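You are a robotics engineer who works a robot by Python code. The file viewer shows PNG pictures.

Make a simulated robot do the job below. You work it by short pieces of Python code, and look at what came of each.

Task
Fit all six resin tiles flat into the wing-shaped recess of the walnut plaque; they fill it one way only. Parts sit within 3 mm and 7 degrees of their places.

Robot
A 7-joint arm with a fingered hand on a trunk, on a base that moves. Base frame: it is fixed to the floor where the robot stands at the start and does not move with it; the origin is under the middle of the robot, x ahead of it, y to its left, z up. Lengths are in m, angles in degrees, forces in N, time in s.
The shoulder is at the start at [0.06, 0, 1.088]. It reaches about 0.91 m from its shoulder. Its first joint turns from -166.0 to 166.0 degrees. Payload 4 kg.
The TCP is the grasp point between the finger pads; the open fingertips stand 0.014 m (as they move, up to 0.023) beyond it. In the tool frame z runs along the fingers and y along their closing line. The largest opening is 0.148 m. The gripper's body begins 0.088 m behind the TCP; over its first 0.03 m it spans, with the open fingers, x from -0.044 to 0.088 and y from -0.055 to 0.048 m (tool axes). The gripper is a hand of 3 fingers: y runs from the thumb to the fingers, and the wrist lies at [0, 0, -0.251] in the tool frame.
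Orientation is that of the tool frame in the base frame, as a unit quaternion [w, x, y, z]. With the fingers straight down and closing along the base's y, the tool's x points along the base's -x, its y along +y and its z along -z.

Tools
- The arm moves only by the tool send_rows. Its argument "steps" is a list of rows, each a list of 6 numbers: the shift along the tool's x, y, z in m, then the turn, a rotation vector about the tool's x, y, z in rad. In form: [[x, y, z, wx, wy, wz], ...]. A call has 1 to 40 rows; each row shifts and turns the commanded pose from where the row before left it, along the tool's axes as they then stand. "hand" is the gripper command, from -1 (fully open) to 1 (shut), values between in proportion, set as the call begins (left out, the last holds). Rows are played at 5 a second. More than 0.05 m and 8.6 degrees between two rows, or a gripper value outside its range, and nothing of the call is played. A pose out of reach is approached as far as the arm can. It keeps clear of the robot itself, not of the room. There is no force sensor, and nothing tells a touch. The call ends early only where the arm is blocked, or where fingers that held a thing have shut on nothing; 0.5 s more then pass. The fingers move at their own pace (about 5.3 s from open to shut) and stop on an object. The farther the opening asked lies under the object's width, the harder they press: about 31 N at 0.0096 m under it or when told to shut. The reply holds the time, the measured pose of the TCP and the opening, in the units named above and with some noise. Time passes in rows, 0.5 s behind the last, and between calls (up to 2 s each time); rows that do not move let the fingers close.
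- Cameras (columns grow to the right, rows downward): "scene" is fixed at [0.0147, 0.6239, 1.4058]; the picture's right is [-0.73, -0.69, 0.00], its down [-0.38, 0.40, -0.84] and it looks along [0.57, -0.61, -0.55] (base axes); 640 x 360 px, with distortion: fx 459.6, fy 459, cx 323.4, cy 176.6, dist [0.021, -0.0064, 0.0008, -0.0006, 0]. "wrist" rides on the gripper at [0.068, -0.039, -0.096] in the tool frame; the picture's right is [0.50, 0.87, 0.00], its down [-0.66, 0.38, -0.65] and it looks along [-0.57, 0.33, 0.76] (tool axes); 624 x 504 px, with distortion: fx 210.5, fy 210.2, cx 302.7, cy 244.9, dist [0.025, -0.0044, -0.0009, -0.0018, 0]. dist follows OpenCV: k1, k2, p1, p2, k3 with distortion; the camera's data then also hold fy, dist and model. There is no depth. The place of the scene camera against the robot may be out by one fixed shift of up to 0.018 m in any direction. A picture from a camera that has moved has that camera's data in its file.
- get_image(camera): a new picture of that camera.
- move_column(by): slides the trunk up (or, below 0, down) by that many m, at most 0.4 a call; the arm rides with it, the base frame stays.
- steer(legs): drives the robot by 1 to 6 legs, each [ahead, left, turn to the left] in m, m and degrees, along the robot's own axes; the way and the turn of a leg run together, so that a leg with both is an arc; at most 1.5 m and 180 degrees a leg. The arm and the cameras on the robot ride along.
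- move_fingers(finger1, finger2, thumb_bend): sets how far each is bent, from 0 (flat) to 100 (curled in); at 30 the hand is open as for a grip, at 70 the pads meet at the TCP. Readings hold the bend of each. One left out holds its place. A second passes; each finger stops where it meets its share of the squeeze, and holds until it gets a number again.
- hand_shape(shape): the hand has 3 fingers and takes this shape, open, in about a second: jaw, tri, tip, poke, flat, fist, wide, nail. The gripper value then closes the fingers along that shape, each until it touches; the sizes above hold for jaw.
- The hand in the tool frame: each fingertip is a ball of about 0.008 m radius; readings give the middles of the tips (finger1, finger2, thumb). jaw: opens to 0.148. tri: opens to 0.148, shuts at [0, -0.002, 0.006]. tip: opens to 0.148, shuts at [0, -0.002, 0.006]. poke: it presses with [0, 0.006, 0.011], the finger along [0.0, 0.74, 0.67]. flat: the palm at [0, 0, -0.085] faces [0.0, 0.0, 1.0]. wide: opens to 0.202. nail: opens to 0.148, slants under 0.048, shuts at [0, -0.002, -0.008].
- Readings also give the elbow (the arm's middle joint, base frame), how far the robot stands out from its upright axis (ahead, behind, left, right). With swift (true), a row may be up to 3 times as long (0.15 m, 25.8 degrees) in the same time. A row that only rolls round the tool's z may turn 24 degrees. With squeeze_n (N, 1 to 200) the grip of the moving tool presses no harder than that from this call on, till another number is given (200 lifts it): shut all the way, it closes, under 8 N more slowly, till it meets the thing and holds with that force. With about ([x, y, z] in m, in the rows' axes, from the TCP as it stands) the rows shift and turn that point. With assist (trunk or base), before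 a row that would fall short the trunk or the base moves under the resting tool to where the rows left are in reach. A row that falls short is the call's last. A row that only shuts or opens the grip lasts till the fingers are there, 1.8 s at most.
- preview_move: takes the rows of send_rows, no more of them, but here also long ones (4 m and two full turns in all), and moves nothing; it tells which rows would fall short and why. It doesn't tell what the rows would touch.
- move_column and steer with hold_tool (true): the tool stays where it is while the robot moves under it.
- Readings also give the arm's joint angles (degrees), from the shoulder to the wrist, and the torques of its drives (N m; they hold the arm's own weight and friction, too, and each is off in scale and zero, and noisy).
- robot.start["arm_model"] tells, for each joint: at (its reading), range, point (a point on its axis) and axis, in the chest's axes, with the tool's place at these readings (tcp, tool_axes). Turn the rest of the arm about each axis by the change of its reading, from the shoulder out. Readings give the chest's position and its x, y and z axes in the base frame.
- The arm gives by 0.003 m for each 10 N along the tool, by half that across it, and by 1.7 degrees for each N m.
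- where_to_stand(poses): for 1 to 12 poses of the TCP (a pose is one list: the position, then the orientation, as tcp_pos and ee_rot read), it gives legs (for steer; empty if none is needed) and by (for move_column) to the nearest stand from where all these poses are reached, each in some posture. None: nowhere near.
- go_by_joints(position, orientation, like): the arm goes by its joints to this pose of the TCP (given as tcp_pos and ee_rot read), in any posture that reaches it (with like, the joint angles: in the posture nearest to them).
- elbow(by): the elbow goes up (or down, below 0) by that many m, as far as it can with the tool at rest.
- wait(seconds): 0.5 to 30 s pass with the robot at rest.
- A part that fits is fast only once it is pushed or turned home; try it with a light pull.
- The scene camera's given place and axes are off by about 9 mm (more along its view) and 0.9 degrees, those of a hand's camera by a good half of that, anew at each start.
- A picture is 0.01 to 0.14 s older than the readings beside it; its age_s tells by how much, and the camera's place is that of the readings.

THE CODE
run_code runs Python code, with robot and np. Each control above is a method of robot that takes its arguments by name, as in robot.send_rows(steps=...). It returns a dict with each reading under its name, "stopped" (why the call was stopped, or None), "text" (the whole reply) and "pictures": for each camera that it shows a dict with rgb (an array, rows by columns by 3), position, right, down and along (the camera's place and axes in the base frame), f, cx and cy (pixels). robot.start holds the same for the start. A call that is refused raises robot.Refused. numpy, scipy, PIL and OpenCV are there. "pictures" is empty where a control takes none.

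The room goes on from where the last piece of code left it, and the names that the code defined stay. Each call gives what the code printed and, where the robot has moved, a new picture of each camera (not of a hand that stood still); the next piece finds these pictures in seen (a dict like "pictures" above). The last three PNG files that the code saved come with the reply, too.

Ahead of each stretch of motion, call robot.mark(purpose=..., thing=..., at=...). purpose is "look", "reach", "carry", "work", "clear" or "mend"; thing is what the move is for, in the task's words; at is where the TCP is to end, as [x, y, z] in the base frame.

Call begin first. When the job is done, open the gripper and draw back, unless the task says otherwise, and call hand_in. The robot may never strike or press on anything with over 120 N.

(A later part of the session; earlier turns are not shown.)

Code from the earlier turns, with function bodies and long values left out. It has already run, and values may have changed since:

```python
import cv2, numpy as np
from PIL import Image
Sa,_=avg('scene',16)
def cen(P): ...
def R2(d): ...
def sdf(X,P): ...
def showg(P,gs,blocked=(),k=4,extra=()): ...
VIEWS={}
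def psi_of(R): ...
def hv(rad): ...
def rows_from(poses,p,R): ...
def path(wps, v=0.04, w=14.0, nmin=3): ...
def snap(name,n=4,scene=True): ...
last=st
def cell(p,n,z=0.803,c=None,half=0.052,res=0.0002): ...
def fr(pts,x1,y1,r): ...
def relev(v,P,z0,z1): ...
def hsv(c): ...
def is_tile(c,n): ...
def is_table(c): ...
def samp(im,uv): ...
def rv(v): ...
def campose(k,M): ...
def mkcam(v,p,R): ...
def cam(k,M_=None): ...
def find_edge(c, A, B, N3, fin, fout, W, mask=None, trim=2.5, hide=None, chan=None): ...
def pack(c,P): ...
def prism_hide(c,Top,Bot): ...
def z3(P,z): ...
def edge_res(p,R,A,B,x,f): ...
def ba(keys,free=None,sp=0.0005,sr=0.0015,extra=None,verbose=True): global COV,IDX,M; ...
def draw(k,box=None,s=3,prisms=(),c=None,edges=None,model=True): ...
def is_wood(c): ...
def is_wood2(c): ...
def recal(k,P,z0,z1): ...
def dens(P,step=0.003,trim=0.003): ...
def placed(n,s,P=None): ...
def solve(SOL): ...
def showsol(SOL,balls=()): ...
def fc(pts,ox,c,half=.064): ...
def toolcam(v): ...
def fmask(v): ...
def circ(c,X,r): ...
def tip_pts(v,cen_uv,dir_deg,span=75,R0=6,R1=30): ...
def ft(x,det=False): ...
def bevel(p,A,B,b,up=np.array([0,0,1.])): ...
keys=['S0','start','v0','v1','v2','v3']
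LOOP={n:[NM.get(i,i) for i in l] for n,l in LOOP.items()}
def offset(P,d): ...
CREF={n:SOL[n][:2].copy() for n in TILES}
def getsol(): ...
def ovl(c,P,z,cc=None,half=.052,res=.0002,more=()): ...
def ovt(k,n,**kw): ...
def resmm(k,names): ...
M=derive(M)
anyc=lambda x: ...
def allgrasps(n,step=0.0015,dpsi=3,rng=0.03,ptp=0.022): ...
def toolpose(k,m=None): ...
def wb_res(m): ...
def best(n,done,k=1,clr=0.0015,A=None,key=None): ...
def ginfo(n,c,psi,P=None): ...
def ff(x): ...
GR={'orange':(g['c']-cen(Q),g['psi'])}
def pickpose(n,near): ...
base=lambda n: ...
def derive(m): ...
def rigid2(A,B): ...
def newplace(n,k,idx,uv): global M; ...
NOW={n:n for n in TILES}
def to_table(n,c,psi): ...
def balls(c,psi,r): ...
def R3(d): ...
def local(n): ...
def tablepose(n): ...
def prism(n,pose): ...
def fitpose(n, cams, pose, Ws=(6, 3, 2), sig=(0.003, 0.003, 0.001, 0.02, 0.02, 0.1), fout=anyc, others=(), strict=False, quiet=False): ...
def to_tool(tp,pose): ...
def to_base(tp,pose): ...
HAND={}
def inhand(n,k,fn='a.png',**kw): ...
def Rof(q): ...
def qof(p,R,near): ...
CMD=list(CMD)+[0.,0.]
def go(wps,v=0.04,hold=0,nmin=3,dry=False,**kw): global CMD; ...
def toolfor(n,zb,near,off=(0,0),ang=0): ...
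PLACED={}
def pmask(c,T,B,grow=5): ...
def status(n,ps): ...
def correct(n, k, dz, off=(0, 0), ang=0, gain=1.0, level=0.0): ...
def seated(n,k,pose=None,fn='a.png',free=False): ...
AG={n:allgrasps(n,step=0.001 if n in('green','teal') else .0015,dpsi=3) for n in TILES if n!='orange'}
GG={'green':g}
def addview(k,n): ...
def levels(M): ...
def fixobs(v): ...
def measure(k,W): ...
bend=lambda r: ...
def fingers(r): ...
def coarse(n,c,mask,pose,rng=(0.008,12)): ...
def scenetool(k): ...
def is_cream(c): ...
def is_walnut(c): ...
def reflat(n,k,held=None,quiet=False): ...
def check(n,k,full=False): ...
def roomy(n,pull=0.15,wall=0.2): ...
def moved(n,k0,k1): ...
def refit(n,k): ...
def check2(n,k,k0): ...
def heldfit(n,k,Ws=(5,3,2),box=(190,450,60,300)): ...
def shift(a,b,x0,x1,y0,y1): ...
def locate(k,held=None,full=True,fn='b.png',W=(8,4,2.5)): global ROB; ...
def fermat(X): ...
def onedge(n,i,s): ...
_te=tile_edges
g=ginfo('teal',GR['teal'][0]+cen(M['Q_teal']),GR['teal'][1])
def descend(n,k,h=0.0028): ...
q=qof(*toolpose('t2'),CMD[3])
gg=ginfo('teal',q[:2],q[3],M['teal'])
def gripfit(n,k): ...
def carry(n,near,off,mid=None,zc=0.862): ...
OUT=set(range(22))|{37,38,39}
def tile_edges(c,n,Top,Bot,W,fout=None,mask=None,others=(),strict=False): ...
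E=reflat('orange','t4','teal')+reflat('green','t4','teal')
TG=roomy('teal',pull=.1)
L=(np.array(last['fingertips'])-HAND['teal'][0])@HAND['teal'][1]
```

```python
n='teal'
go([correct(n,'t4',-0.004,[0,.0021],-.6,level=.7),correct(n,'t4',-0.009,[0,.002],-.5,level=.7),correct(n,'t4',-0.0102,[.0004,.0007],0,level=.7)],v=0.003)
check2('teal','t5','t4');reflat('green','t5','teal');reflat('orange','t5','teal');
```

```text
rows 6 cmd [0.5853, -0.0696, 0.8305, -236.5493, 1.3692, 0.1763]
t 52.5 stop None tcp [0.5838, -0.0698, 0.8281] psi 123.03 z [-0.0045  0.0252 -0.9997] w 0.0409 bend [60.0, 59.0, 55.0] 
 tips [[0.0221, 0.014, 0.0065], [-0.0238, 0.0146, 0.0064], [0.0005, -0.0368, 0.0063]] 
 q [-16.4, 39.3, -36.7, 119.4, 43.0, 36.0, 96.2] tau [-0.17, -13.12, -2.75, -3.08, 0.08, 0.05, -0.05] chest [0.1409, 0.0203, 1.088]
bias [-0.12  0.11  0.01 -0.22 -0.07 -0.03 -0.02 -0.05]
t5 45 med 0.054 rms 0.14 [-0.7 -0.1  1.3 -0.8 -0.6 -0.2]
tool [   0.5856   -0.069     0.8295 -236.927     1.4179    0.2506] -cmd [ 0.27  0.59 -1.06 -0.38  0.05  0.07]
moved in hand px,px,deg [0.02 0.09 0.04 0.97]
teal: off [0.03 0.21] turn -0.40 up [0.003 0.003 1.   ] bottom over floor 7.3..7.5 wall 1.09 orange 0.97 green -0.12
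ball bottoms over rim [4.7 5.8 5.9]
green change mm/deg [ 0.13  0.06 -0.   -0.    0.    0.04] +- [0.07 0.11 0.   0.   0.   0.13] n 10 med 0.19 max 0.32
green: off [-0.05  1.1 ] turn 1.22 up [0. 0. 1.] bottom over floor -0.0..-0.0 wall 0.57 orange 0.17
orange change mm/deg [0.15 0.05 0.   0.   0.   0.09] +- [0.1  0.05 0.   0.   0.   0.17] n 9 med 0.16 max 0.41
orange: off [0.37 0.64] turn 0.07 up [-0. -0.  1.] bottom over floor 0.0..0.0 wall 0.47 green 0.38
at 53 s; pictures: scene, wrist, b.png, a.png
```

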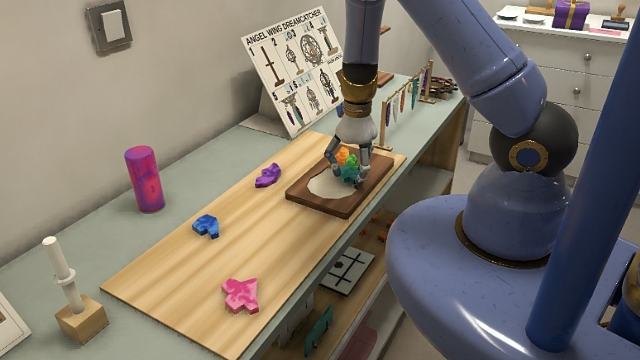

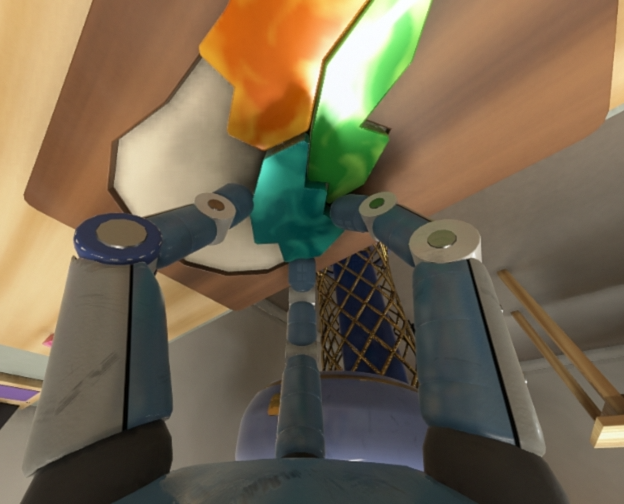

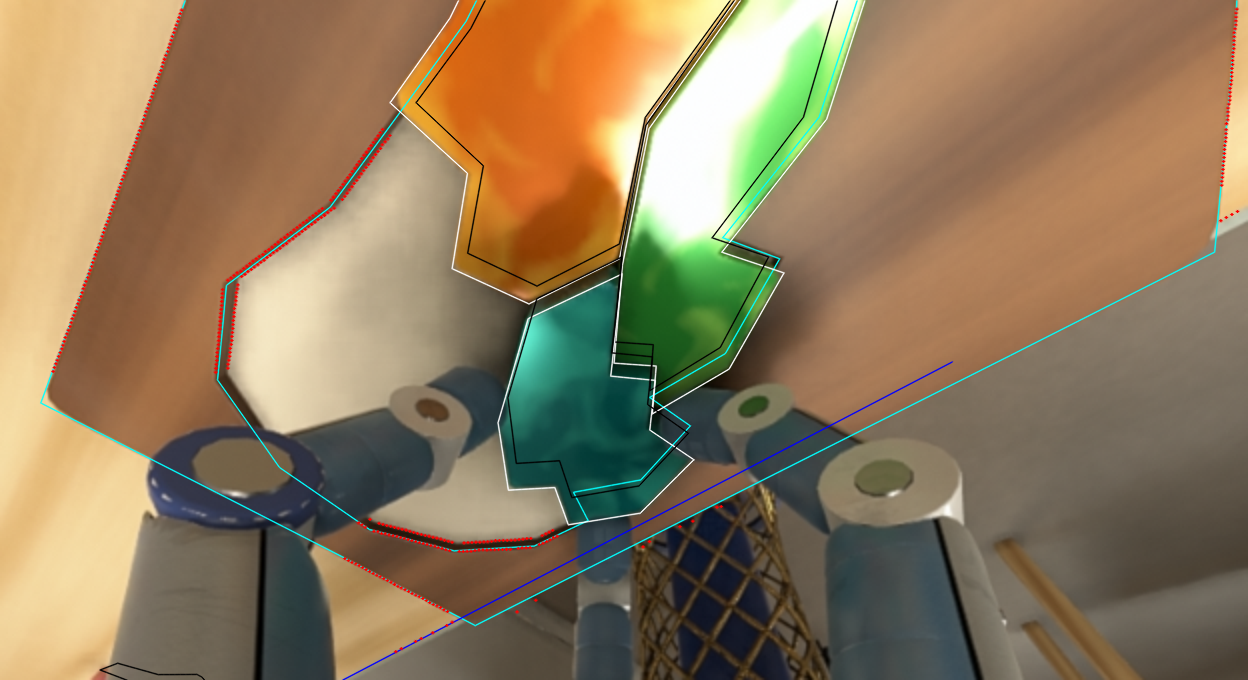

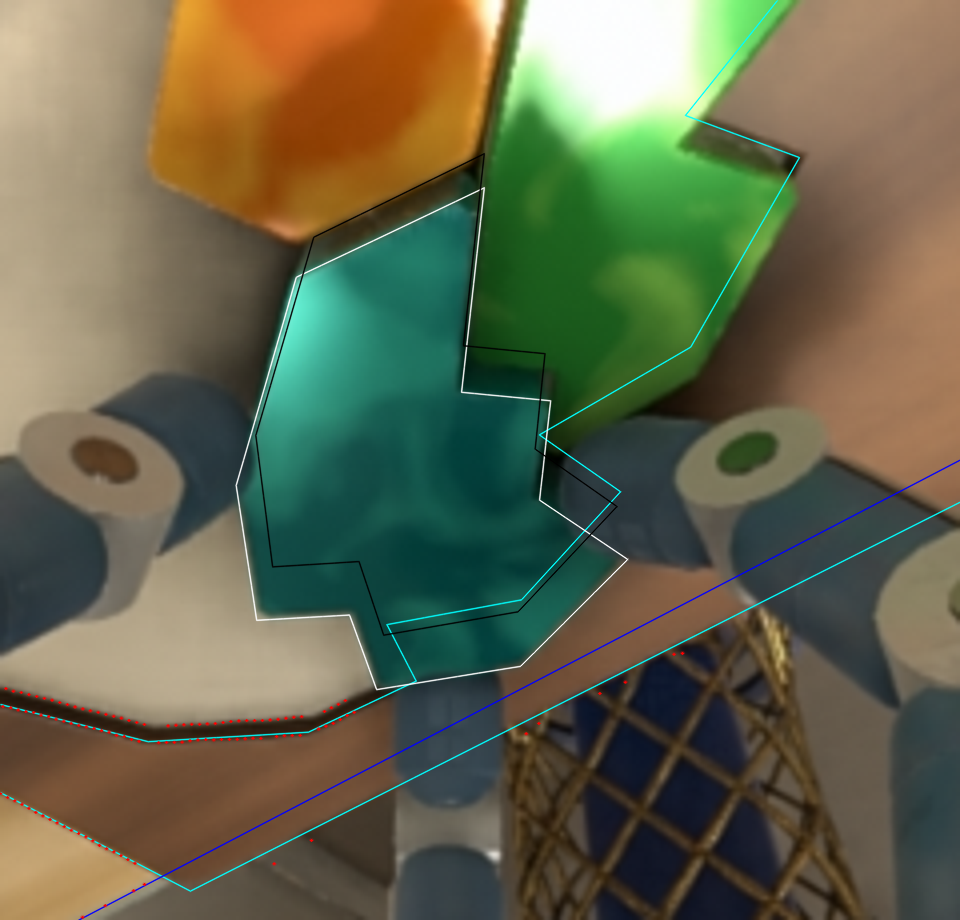

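```python
go([correct('teal','t5',-0.0035,[.0003,.0005],-.1)],v=0.002,nmin=2)
check2('teal','t6','t4');reflat('green','t6','teal');reflat('orange','t6','teal');
```

```text
rows 2 cmd [0.5856, -0.0694, 0.827, -236.2528, 1.3679, 0.1837]
t 53.2 stop None tcp [0.5835, -0.069, 0.8267] psi 123.54 z [-0.0046  0.0252 -0.9997] w 0.0409 bend [60.0, 59.0, 55.0] 
 tips [[0.0221, 0.014, 0.0065], [-0.0238, 0.0146, 0.0064], [0.0005, -0.0368, 0.0063]] 
 q [-16.1, 39.6, -36.3, 119.3, 43.2, 35.7, 95.6] tau [-0.14, -13.1, -2.83, -2.97, 0.07, -0.03, -0.05] chest [0.1408, 0.0204, 1.088]
bias [-0.12  0.11  0.01 -0.22 -0.07 -0.03 -0.02 -0.05]
t6 43 med 0.047 rms 0.1 [-0.2  0.  -0.6 -0.1 -0.2 -0.5]
tool [   0.5857   -0.0689    0.8271 -236.4134    1.4127    0.2133] -cmd [ 0.07  0.5   0.04 -0.16  0.04  0.03]
moved in hand px,px,deg [0.06 0.11 0.11 0.97]
teal: off [0.13 0.45] turn 0.12 up [0.002 0.003 1.   ] bottom over floor 5.0..5.1 wall 1.15 orange 0.94 green -0.07
ball bottoms over rim [2.3 3.4 3.5]
green change mm/deg [ 0.52 -0.08 -0.   -0.    0.   -0.79] +- [0.07 0.1  0.   0.   0.   0.13] n 10 med 0.14 max 0.35
green: off [0.47 1.04] turn 0.43 up [0. 0. 1.] bottom over floor -0.0..-0.0 wall 1.08 orange 0.30
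orange change mm/deg [0.05 0.06 0.   0.   0.   0.14] +- [0.11 0.05 0.   0.   0.   0.18] n 8 med 0.15 max 0.4
orange: off [0.42 0.71] turn 0.21 up [-0. -0.  1.] bottom over floor 0.0..0.0 wall 0.26 green 0.34
at 53 s; pictures: scene, wrist, b.png, a.png
```

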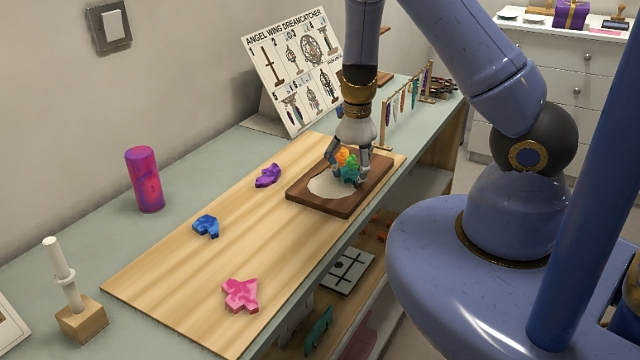

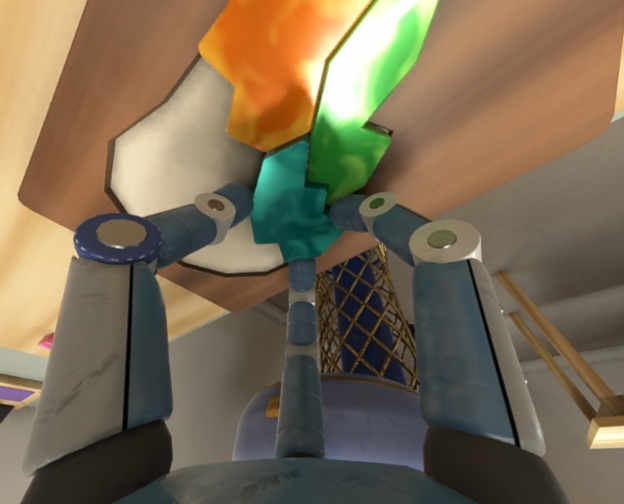

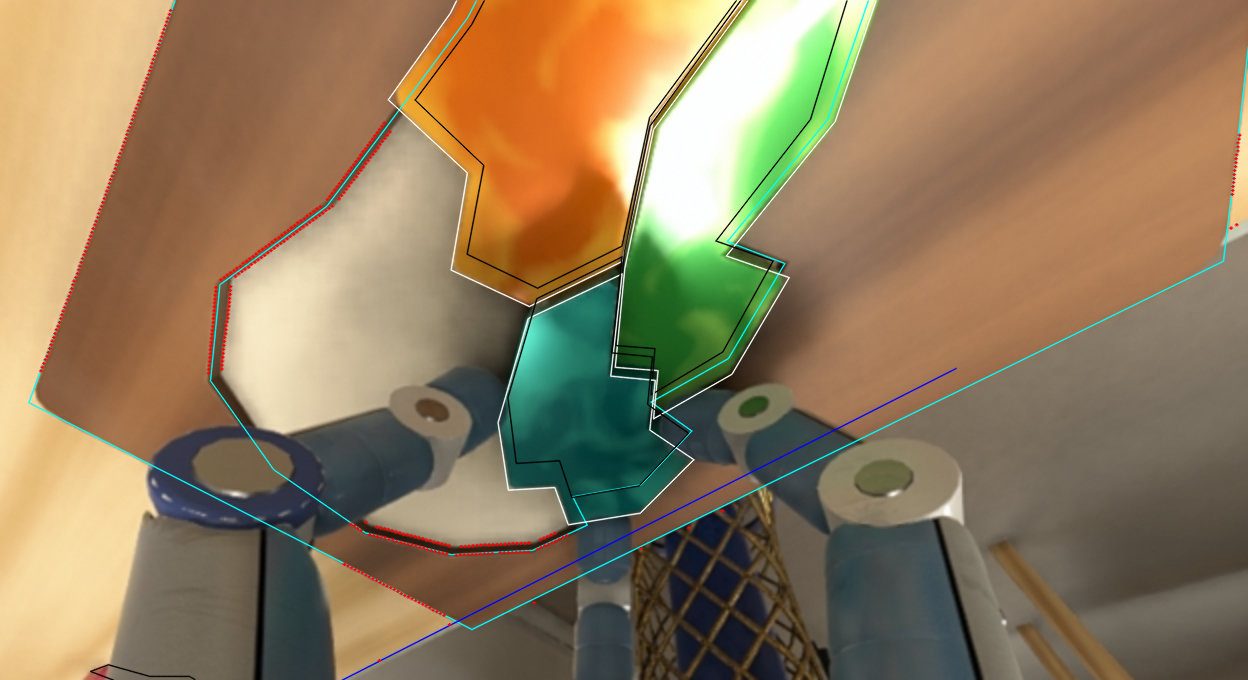

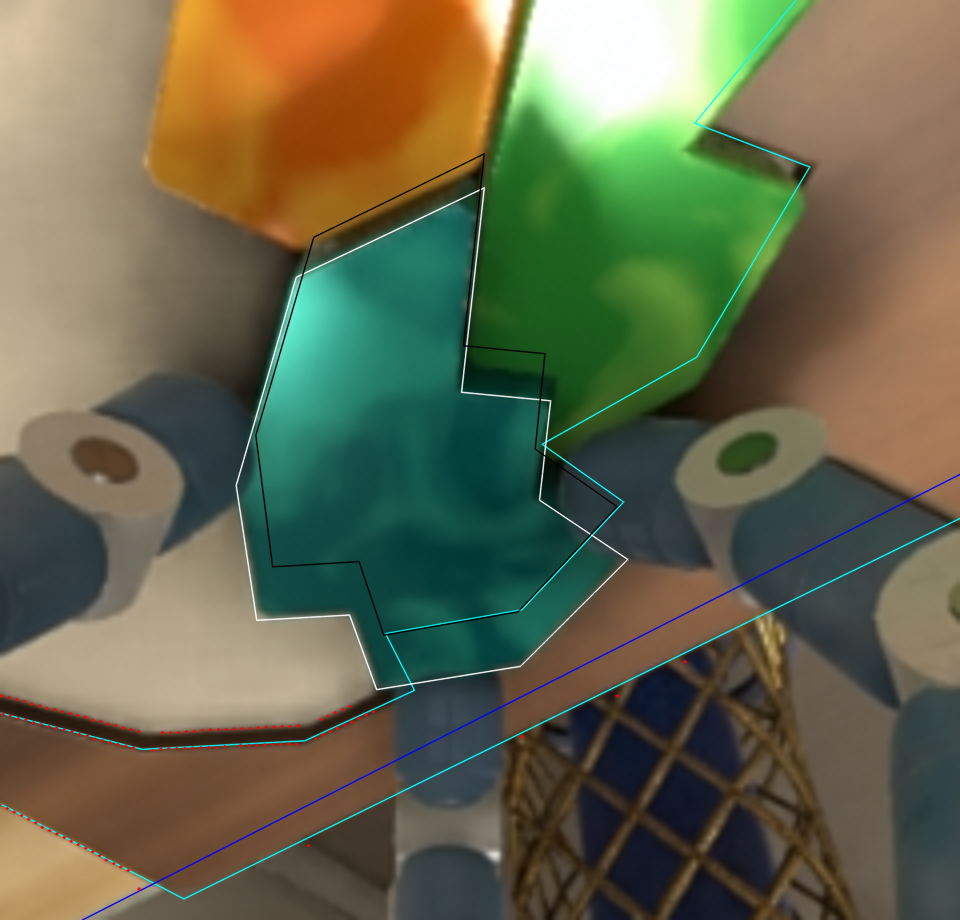

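```python
robot.mark(purpose='clear',thing='teal resin tile',at=[float(CMD[0]),float(CMD[1]),0.85])
fingers([0.0305,0.032,0.042])
snap('t7');PLACED['teal']=(np.r_[CREF['teal'],levels(M)[3]],np.eye(3));locate('t7',None,False);seated('teal','t7');reflat('green','t7');reflat('orange','t7')
def topview(k,c=(0.615,-0.07),half=.07,fn='c.png'):
    Ps=[prism(m,p)[0][:,:2] for m,p in PLACED.items()]
    Image.fromarray(ovl(cam(k),Ps[0],levels(M)[3]+M['z'][1],c,half,half/500,[(P,(255,255,255)) for P in Ps[1:]])).save(fn)
topview('t7')
```

```text
t 54.4 stop None tcp [0.5835, -0.069, 0.8269] psi 123.54 z [-0.0046  0.0252 -0.9997] w 0.0511 bend [57.0, 56.0, 51.0] 
 tips [[0.0282, 0.0155, 0.0062], [-0.0291, 0.0173, 0.0061], [-0.0002, -0.0442, 0.0065]] 
 q [-16.1, 39.5, -36.3, 119.3, 43.2, 35.7, 95.5] tau [-0.22, -13.13, -3.03, -2.72, 0.02, -0.01, -0.03] chest [0.1408, 0.0204, 1.088]
bias [-0.12  0.11  0.01 -0.22 -0.07 -0.03 -0.02 -0.05]
t7 46 med 0.047 rms 0.09 [-0.2 -0.  -0.7  0.1 -0.2 -0.3]
tool [   0.5856   -0.0688    0.8273 -236.4001    1.4319    0.1867] -cmd [ 0.07  0.54  0.23 -0.15  0.06  0.  ]
teal change mm/deg [ 0.65  2.75 -0.6  -1.34 -0.01 -2.42] +- [0.14 0.12 0.26 0.42 0.51 0.14] n 16 med 0.14 max 0.59
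teal: off [0.65 2.75] turn -2.42 up [0.    0.023 1.   ] bottom over floor -1.3..0.0 wall 0.98 orange 0.61 green 0.70
teal change mm/deg [ 0.65 -0.42 -0.   -0.   -0.   -0.24] +- [0.07 0.07 0.   0.   0.   0.17] n 14 med 0.15 max 1.75
teal: off [1.28 2.31] turn -2.66 up [-0.  0.  1.] bottom over floor -0.0..-0.0 wall 1.66 orange -0.03 green 0.48
green change mm/deg [ 0.   -0.07  0.   -0.    0.    0.03] +- [0.08 0.11 0.   0.   0.   0.12] n 10 med 0.1 max 0.31
green: off [0.48 0.97] turn 0.45 up [0. 0. 1.] bottom over floor 0.0..0.0 wall 1.04 orange 0.39 teal 0.50
orange change mm/deg [ 0.13 -0.02  0.    0.    0.    0.1 ] +- [0.11 0.05 0.   0.   0.   0.17] n 8 med 0.16 max 0.39
orange: off [0.55 0.68] turn 0.30 up [-0. -0.  1.] bottom over floor 0.0..0.0 wall 0.05 green 0.42 teal 0.06
at 54 s; pictures: scene, wrist, b.png, a.png, c.png
```

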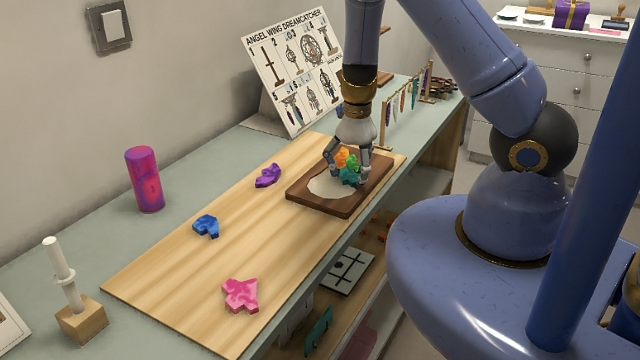

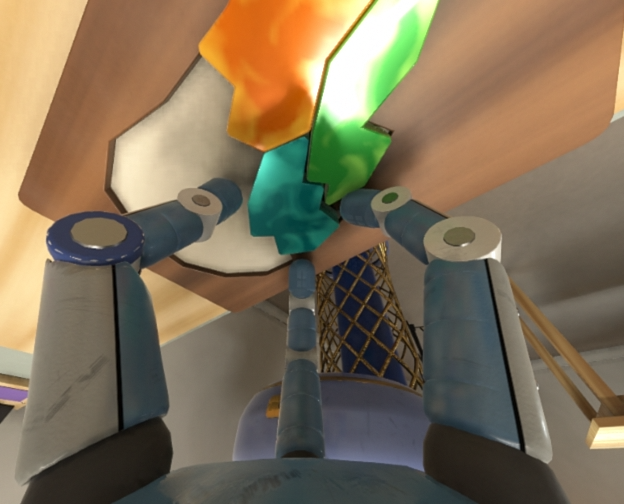

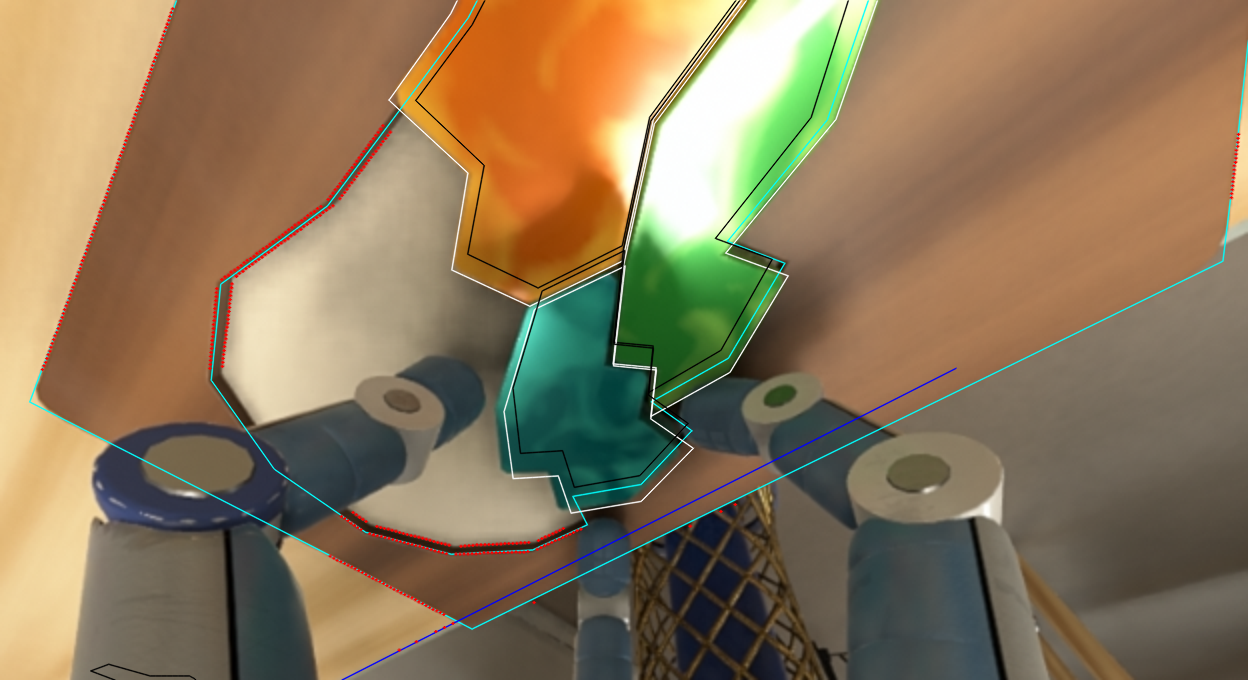

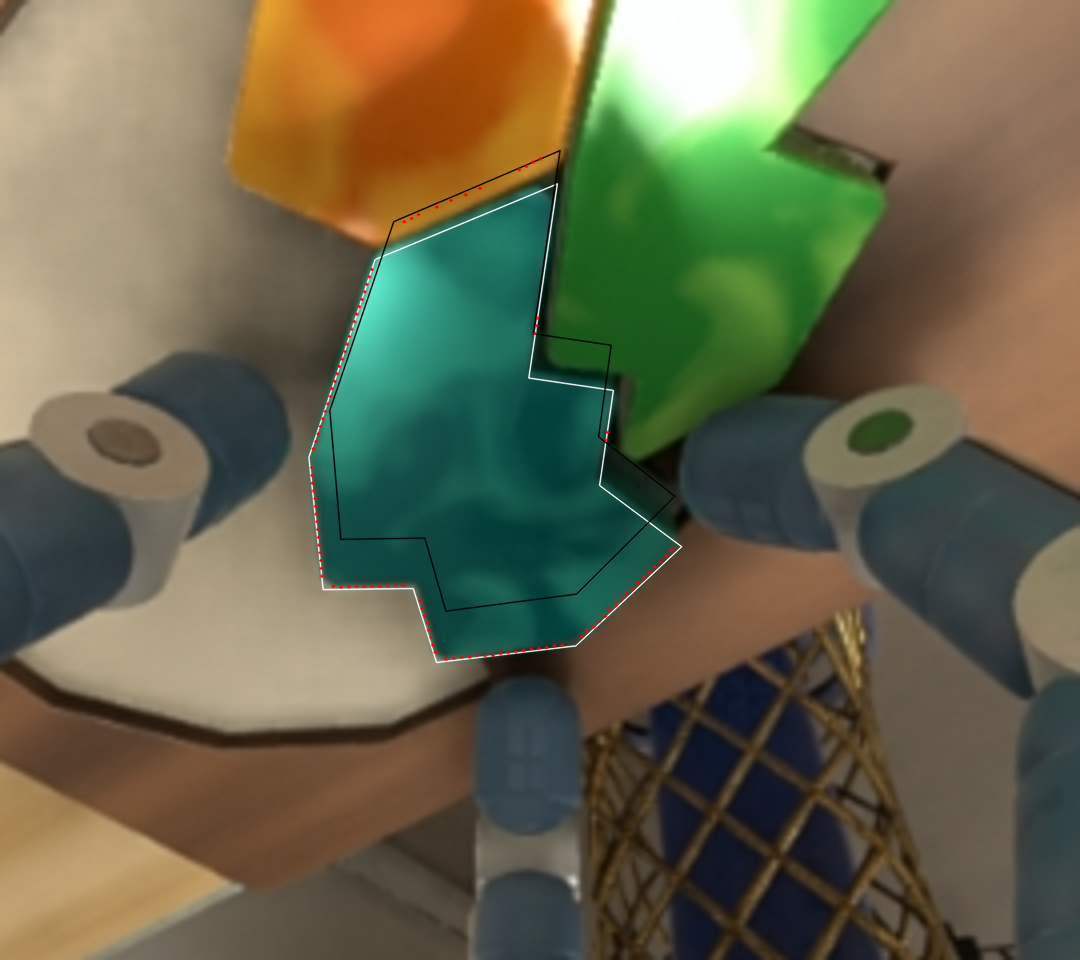

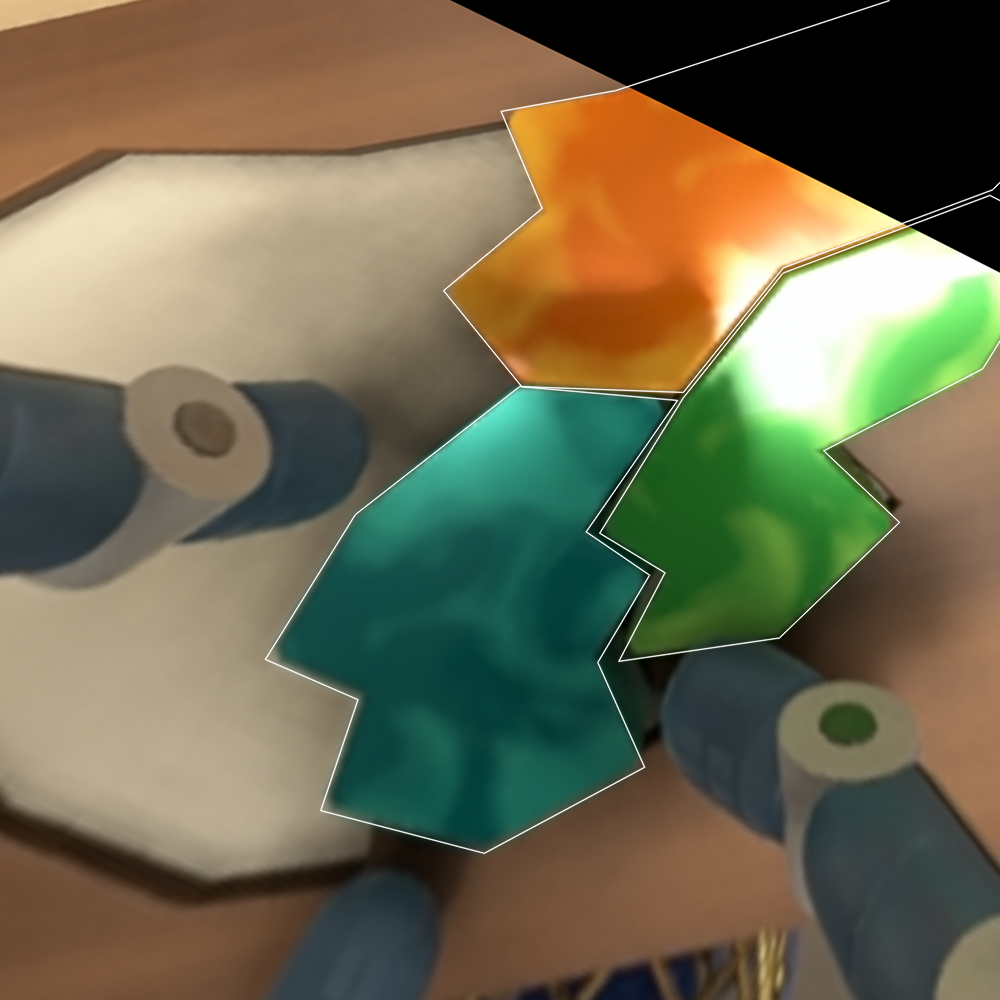

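```python
q=np.array(CMD)+[-.0019,-.0039,-.0013,0,0,0]
robot.mark(purpose='work',thing='teal resin tile',at=[float(x) for x in q[:3]])
go([q],nmin=3)
snap('t8');PLACED['teal']=(np.r_[CREF['teal']+[0,.0005],levels(M)[3]],np.eye(3));locate('t8',None,False,None);seated('teal','t8');reflat('green','t8');reflat('orange','t8');topview('t8')
```

```text
rows 3 cmd [0.5837, -0.0733, 0.8257, -236.2528, 1.3679, 0.1837]
t 55.4 stop None tcp [0.583, -0.0727, 0.8259] psi 123.55 z [-0.0055  0.0279 -0.9996] w 0.0506 bend [57.0, 56.0, 51.0] 
 tips [[0.0282, 0.0155, 0.0062], [-0.0291, 0.0173, 0.0061], [-0.0003, -0.043, 0.0063]] 
 q [-15.5, 39.5, -36.2, 119.5, 43.3, 35.5, 94.8] tau [0.24, -13.4, -2.56, -2.57, 0.09, -0.08, -0.04] chest [0.1408, 0.0204, 1.088]
bias [-0.12  0.11  0.01 -0.22 -0.07 -0.03 -0.02 -0.05]
t8 46 med 0.054 rms 0.12 [-0.5  0.6 -1.1 -1.2 -0.9  0.5]
tool [   0.5836   -0.0726    0.8266 -236.4302    1.4638    0.2653] -cmd [-0.07  0.63  0.86 -0.18  0.1   0.08]
teal change mm/deg [ 0.48  0.76 -0.2   0.14  0.93 -2.2 ] +- [0.16 0.15 0.29 0.42 0.58 0.18] n 14 med 0.07 max 0.28
teal: off [0.48 1.26] turn -2.20 up [ 0.016 -0.003  1.   ] bottom over floor -0.8..0.3 wall 1.15 orange 0.77 green -0.45
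teal change mm/deg [ 0.13 -0.02  0.    0.    0.   -0.06] +- [0.05 0.06 0.   0.   0.   0.14] n 14 med 0.11 max 0.4
teal: off [0.61 1.23] turn -2.26 up [ 0. -0.  1.] bottom over floor 0.0..0.0 wall 1.27 orange 0.65 green -0.45
green change mm/deg [-0.08 -0.06  0.   -0.    0.    0.11] +- [0.07 0.1  0.   0.   0.   0.12] n 10 med 0.14 max 0.32
green: off [0.4  0.91] turn 0.56 up [0. 0. 1.] bottom over floor 0.0..0.0 wall 1.04 orange 0.49 teal -0.27
orange change mm/deg [-0.06 -0.1   0.    0.    0.   -0.1 ] +- [0.11 0.05 0.   0.   0.   0.18] n 8 med 0.11 max 0.34
orange: off [0.5  0.58] turn 0.21 up [-0. -0.  1.] bottom over floor 0.0..0.0 wall 0.24 green 0.40 teal 0.63
at 55 s; pictures: scene, wrist, a.png, c.png
```

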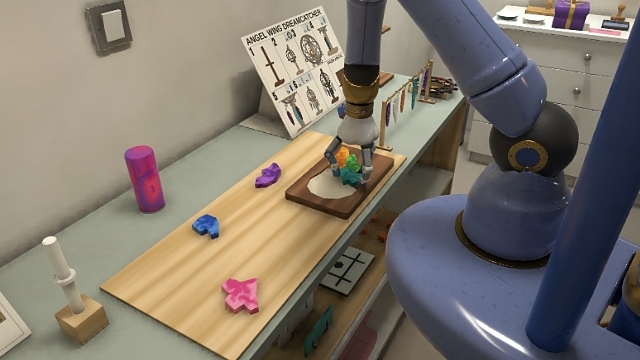

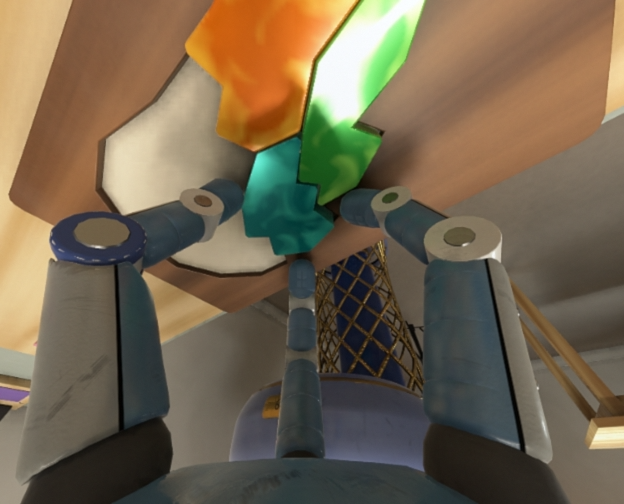

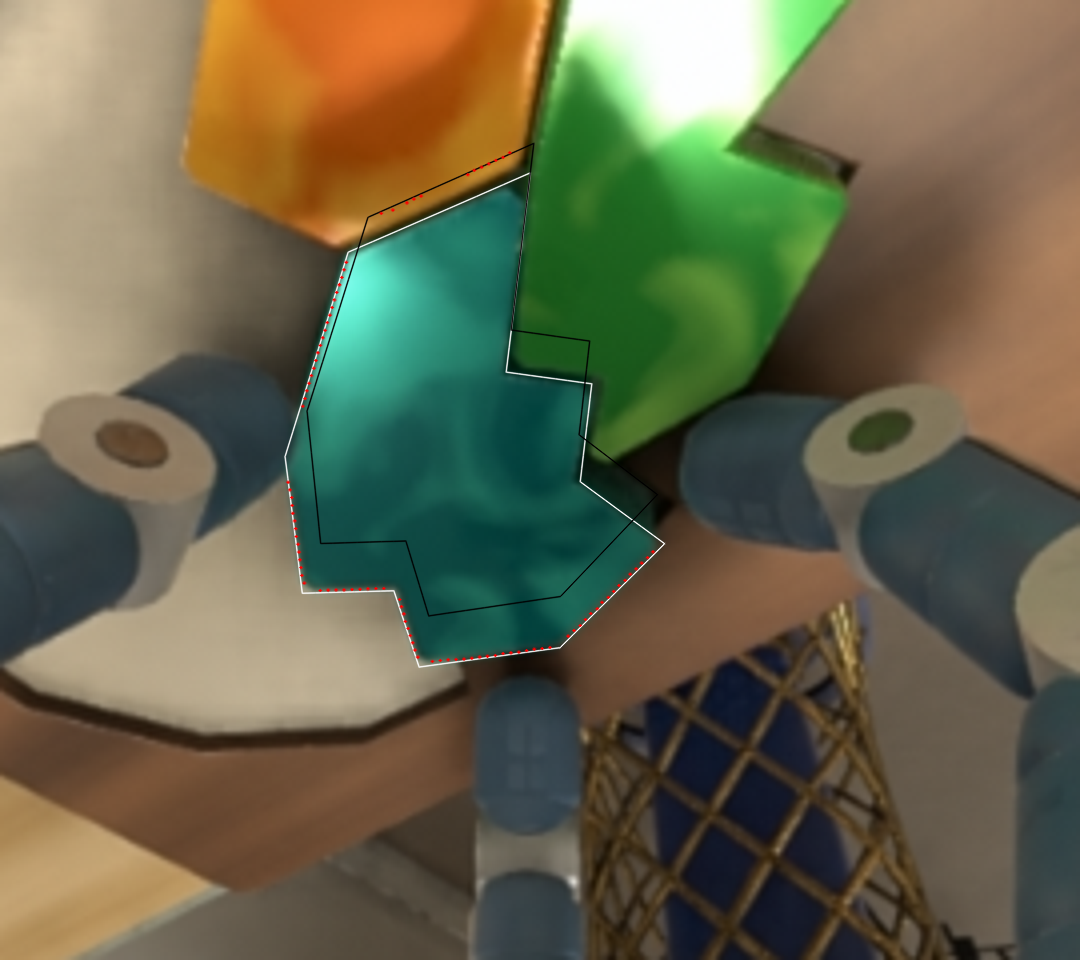

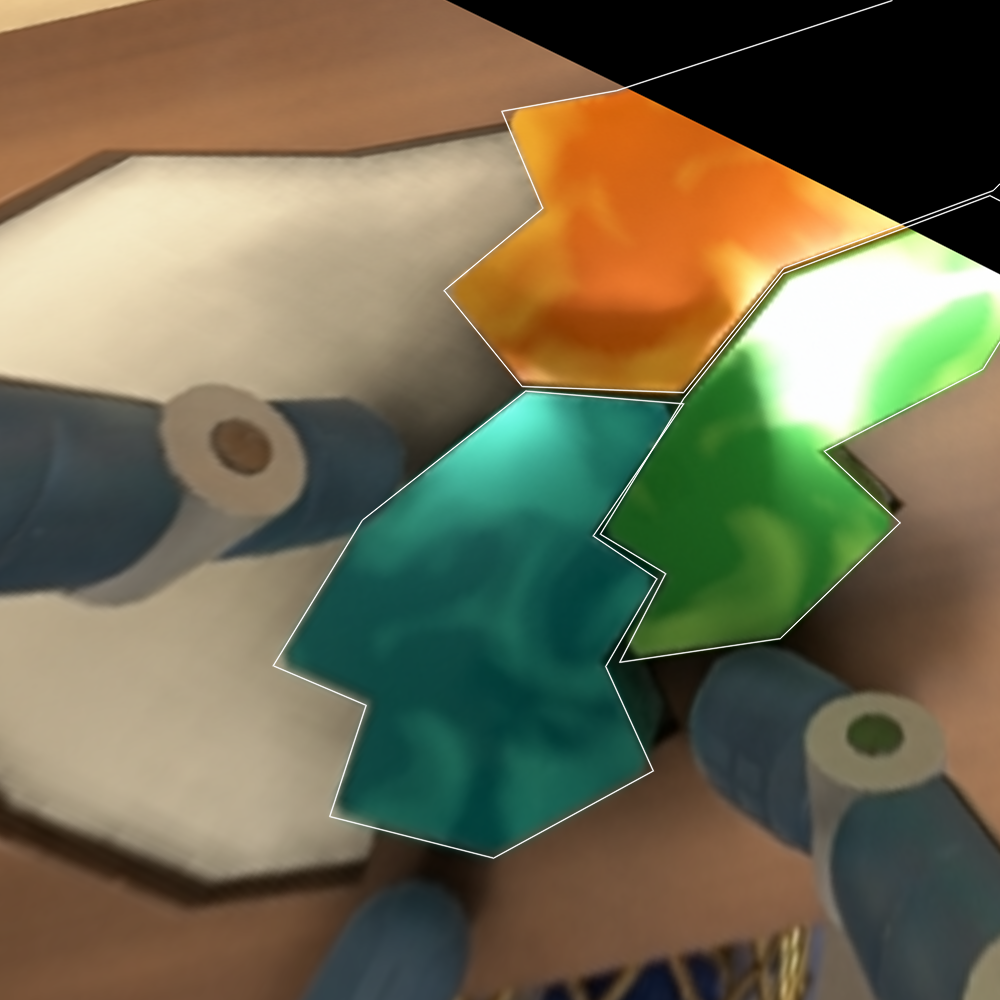

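```python
q=np.array(CMD)+[-.0015,-.0014,0.0002,0,0,0]
go([q],nmin=2)
snap('t9');locate('t9',None,False,None);seated('teal','t9');reflat('green','t9');reflat('orange','t9');topview('t9')
def plaque_shift(k):
    b=VIEWS[k]['scene']['rgb'];print('plaque px',shift(Sa['rgb'],b,279,298,183,205),shift(Sa['rgb'],b,336,358,205,224),shift(Sa['rgb'],b,384,400,154,170))
plaque_shift('t9')
```

```text
rows 2 cmd [0.5822, -0.0747, 0.8259, -236.2528, 1.3679, 0.1837]
t 55.9 stop None tcp [0.582, -0.0735, 0.8263] psi 123.55 z [-0.0055  0.0279 -0.9996] w 0.0506 bend [57.0, 56.0, 51.0] 
 tips [[0.0282, 0.0155, 0.0062], [-0.0291, 0.0173, 0.0061], [-0.0003, -0.043, 0.0063]] 
 q [-15.3, 39.5, -36.2, 119.6, 43.3, 35.4, 94.6] tau [0.01, -13.26, -2.76, -2.69, 0.03, -0.07, -0.03] chest [0.1408, 0.0203, 1.088]
bias [-0.12  0.11  0.01 -0.22 -0.07 -0.03 -0.02 -0.05]
t9 46 med 0.042 rms 0.13 [ 0.4  0.6  1.5 -0.4 -0.7  0.2]
tool [   0.5829   -0.0732    0.8264 -236.4463    1.4563    0.2596] -cmd [ 0.74  1.42  0.47 -0.19  0.09  0.08]
teal change mm/deg [-0.21 -1.11  0.22  0.71  0.74  0.92] +- [0.16 0.13 0.28 0.4  0.6  0.18] n 14 med 0.08 max 0.29
teal: off [0.36 0.13] turn -1.33 up [ 0.013 -0.013  1.   ] bottom over floor -0.5..0.8 wall 1.32 orange 0.82 green -0.76
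teal change mm/deg [-0.17  0.21  0.    0.    0.    0.19] +- [0.06 0.07 0.   0.   0.   0.15] n 14 med 0.13 max 0.62
teal: off [0.2  0.34] turn -1.14 up [ 0. -0.  1.] bottom over floor 0.0..0.0 wall 1.16 orange 0.97 green -0.52
green change mm/deg [-0.17 -0.11  0.    0.    0.    0.15] +- [0.07 0.1  0.   0.   0.   0.12] n 12 med 0.14 max 1.94
green: off [0.23 0.8 ] turn 0.71 up [0. 0. 1.] bottom over floor 0.0..0.0 wall 1.09 orange 0.57 teal -0.30
orange change mm/deg [-0.06 -0.02  0.    0.   -0.   -0.1 ] +- [0.1  0.05 0.   0.   0.   0.17] n 8 med 0.11 max 0.4
orange: off [0.44 0.55] turn 0.10 up [-0. -0.  1.] bottom over floor 0.0..0.0 wall 0.41 green 0.52 teal 0.97
plaque px [0.01 0.01 1.01] [ 0.05 -0.03  1.06] [-0.    0.01  1.  ]
at 56 s; pictures: scene, wrist, a.png, c.png
```

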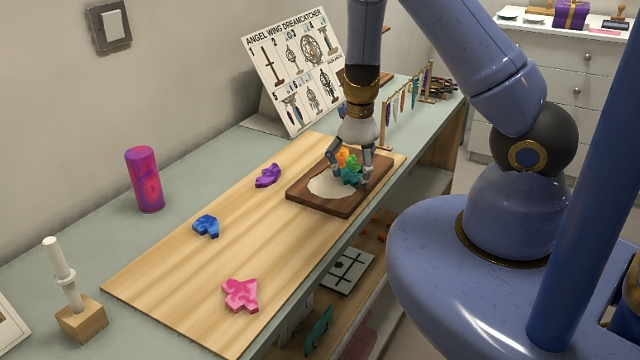

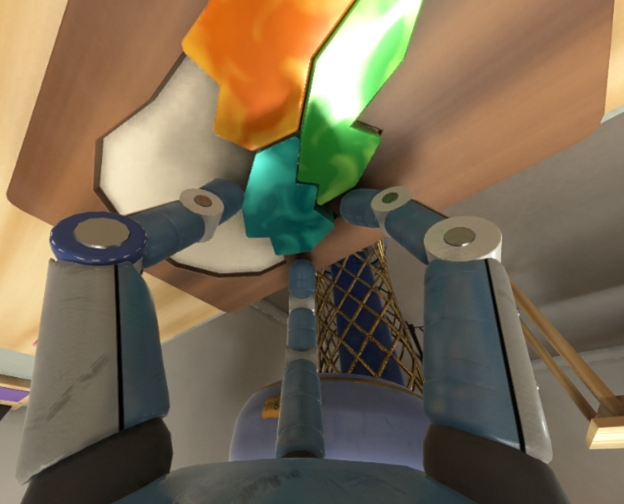

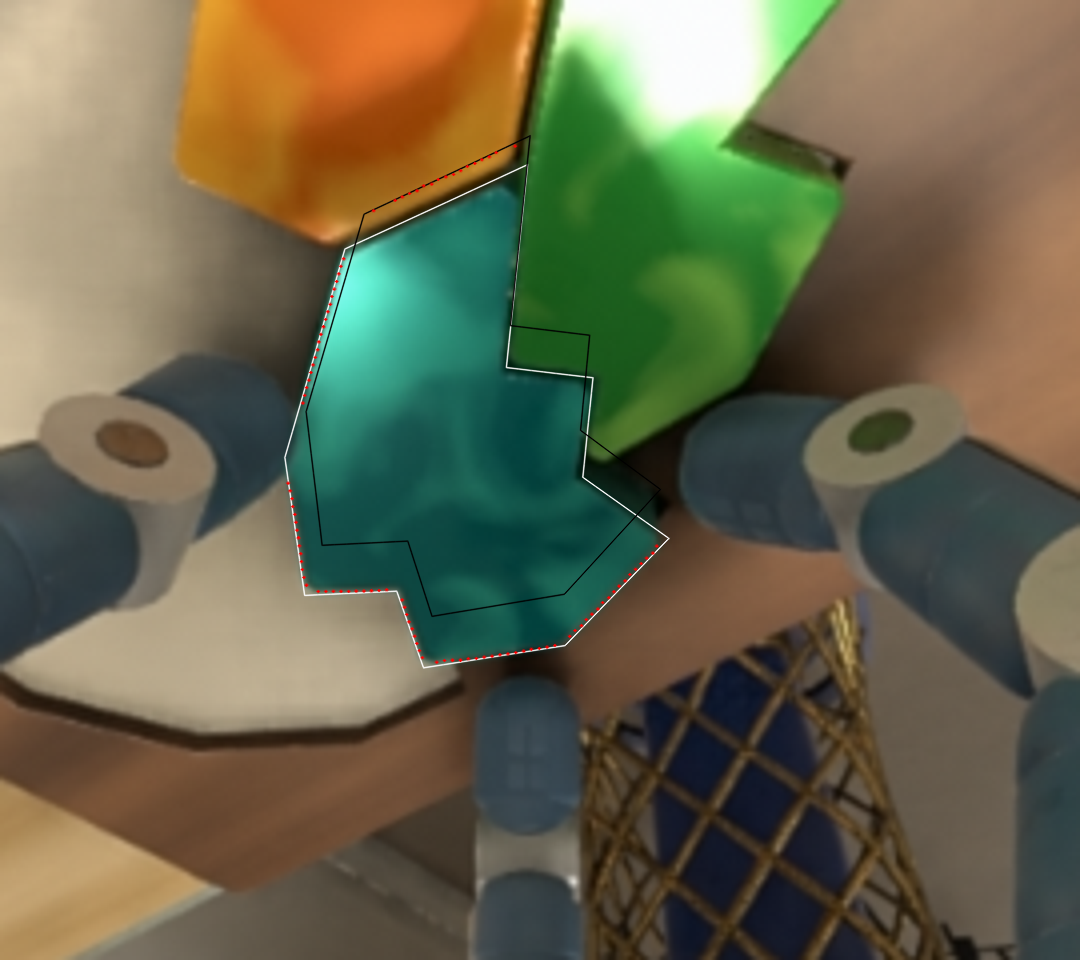

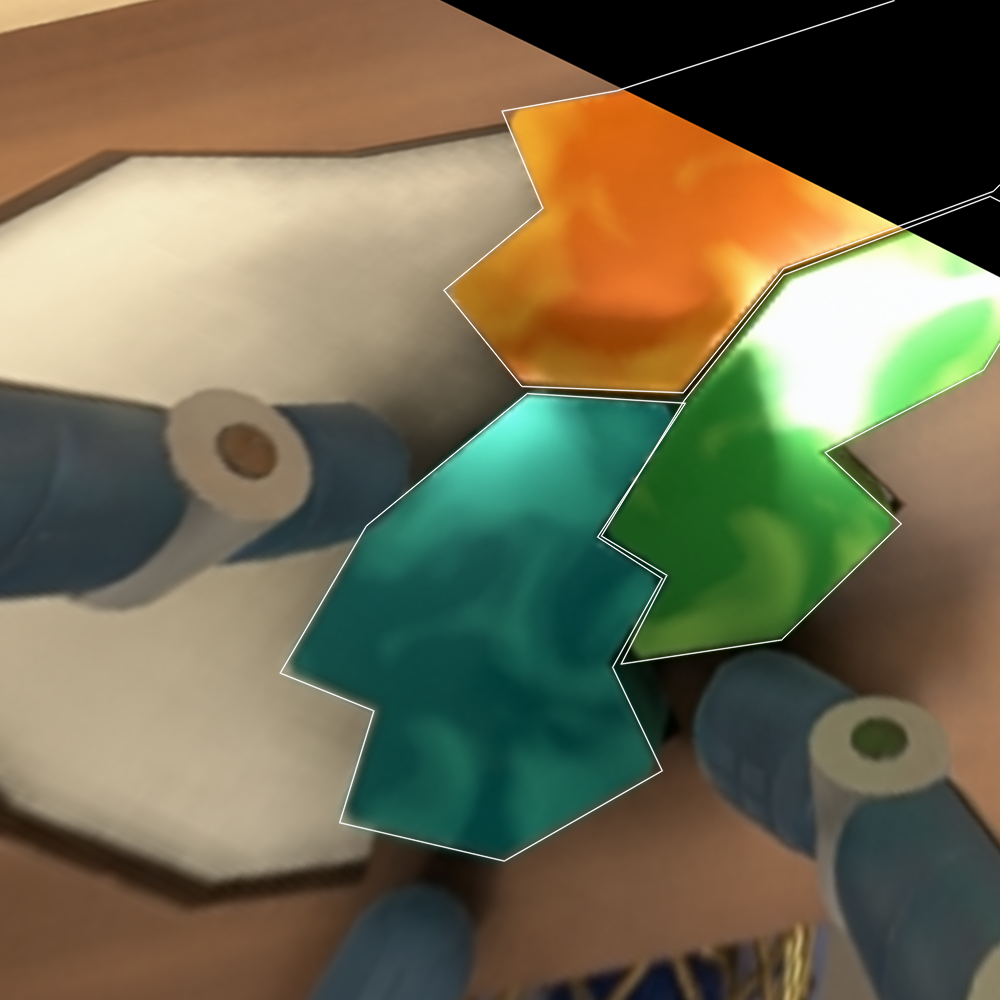

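```python
AG['blue']=allgrasps('blue',step=.001,dpsi=2,rng=.02,ptp=.014)
rows=[];done=['orange','green','teal']
for clr,kp in[(0.0025,0),(0.0025,2500),(0.001,4000)]:
    gs=best('blue',done,4,clr=clr,key=lambda d:d['cost']-1200*max(0,.006-d['com'])+kp*np.ptp(d['r']));print(clr,kp);rows.append(showg(M['Q_blue'],gs,[M['Q_'+b] for b in done],extra=[M['rim']]))
gs=best('blue',[],4,key=lambda d:d['cost']+3000*np.ptp(d['r']));rows.append(showg(M['Q_blue'],gs,[M['Q_'+b] for b in done],extra=[M['rim']]))
Image.fromarray(np.vstack(rows)).save('a.png')
```

```text
0.0025 0
44.5 [ 0.584  -0.0267] 62 [42.9 32.7 42.7] [-0. -3.  2.] 11.3 3.1
54.2 [ 0.577  -0.0197] 90 [39.3 30.2 37.4] [ 21. -31.  37.] 9.1 2.5
54.9 [ 0.576  -0.0287] 68 [35.2 35.3 49.1] [ 2. -9. -4.] 11.7 2.8
56.7 [ 0.593  -0.0297] 64 [43.  32.3 33.3] [ 47. -40.  -0.] 7.5 2.5
0.0025 2500
56.8 [ 0.586  -0.0307] 68 [37.3 37.1 39.2] [43. -9. -4.] 10.9 3.2
54.2 [ 0.577  -0.0197] 90 [39.3 30.2 37.4] [ 21. -31.  37.] 9.1 2.5
53.2 [ 0.578  -0.0287] 68 [36.6 35.3 47.3] [11. -9. -4.] 12.8 3.5
61.3 [ 0.594  -0.0307] 62 [43.5 31.6 32. ] [ 49. -38.   2.] 6.0 2.7
0.001 4000
57.3 [ 0.587  -0.0307] 68 [37.5 37.1 38.3] [43. -9. -4.] 10.0 2.4
50.3 [ 0.579  -0.0217] 88 [38.1 31.9 37.9] [ 23. -29.  39.] 11.4 1.0
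50.1 [ 0.578  -0.0297] 66 [36.1 36.1 46.8] [10. -7. -2.] 12.4 1.1
61.7 [ 0.595  -0.0327] 60 [42.4 32.  30.2] [ 51. -36.   4.] 4.1 1.6
22.9 [ 0.575  -0.0247] 4 [32.8 33.1 33.5] [  6.  20. -20.] 9.9 20.0
42.5 [ 0.581  -0.0237] 92 [35.3 35.6 35.5] [ 19. -33.  35.] 12.7 20.0
37.4 [ 0.574  -0.0237] 110 [32.4 33.3 36.2] [-6. 20. 17.] 8.1 20.0
49.6 [ 0.576  -0.0257] 34 [32.2 32.  30.9] [  4. -10.  35.] 5.5 20.0
at 56 s; pictures: a.png
```

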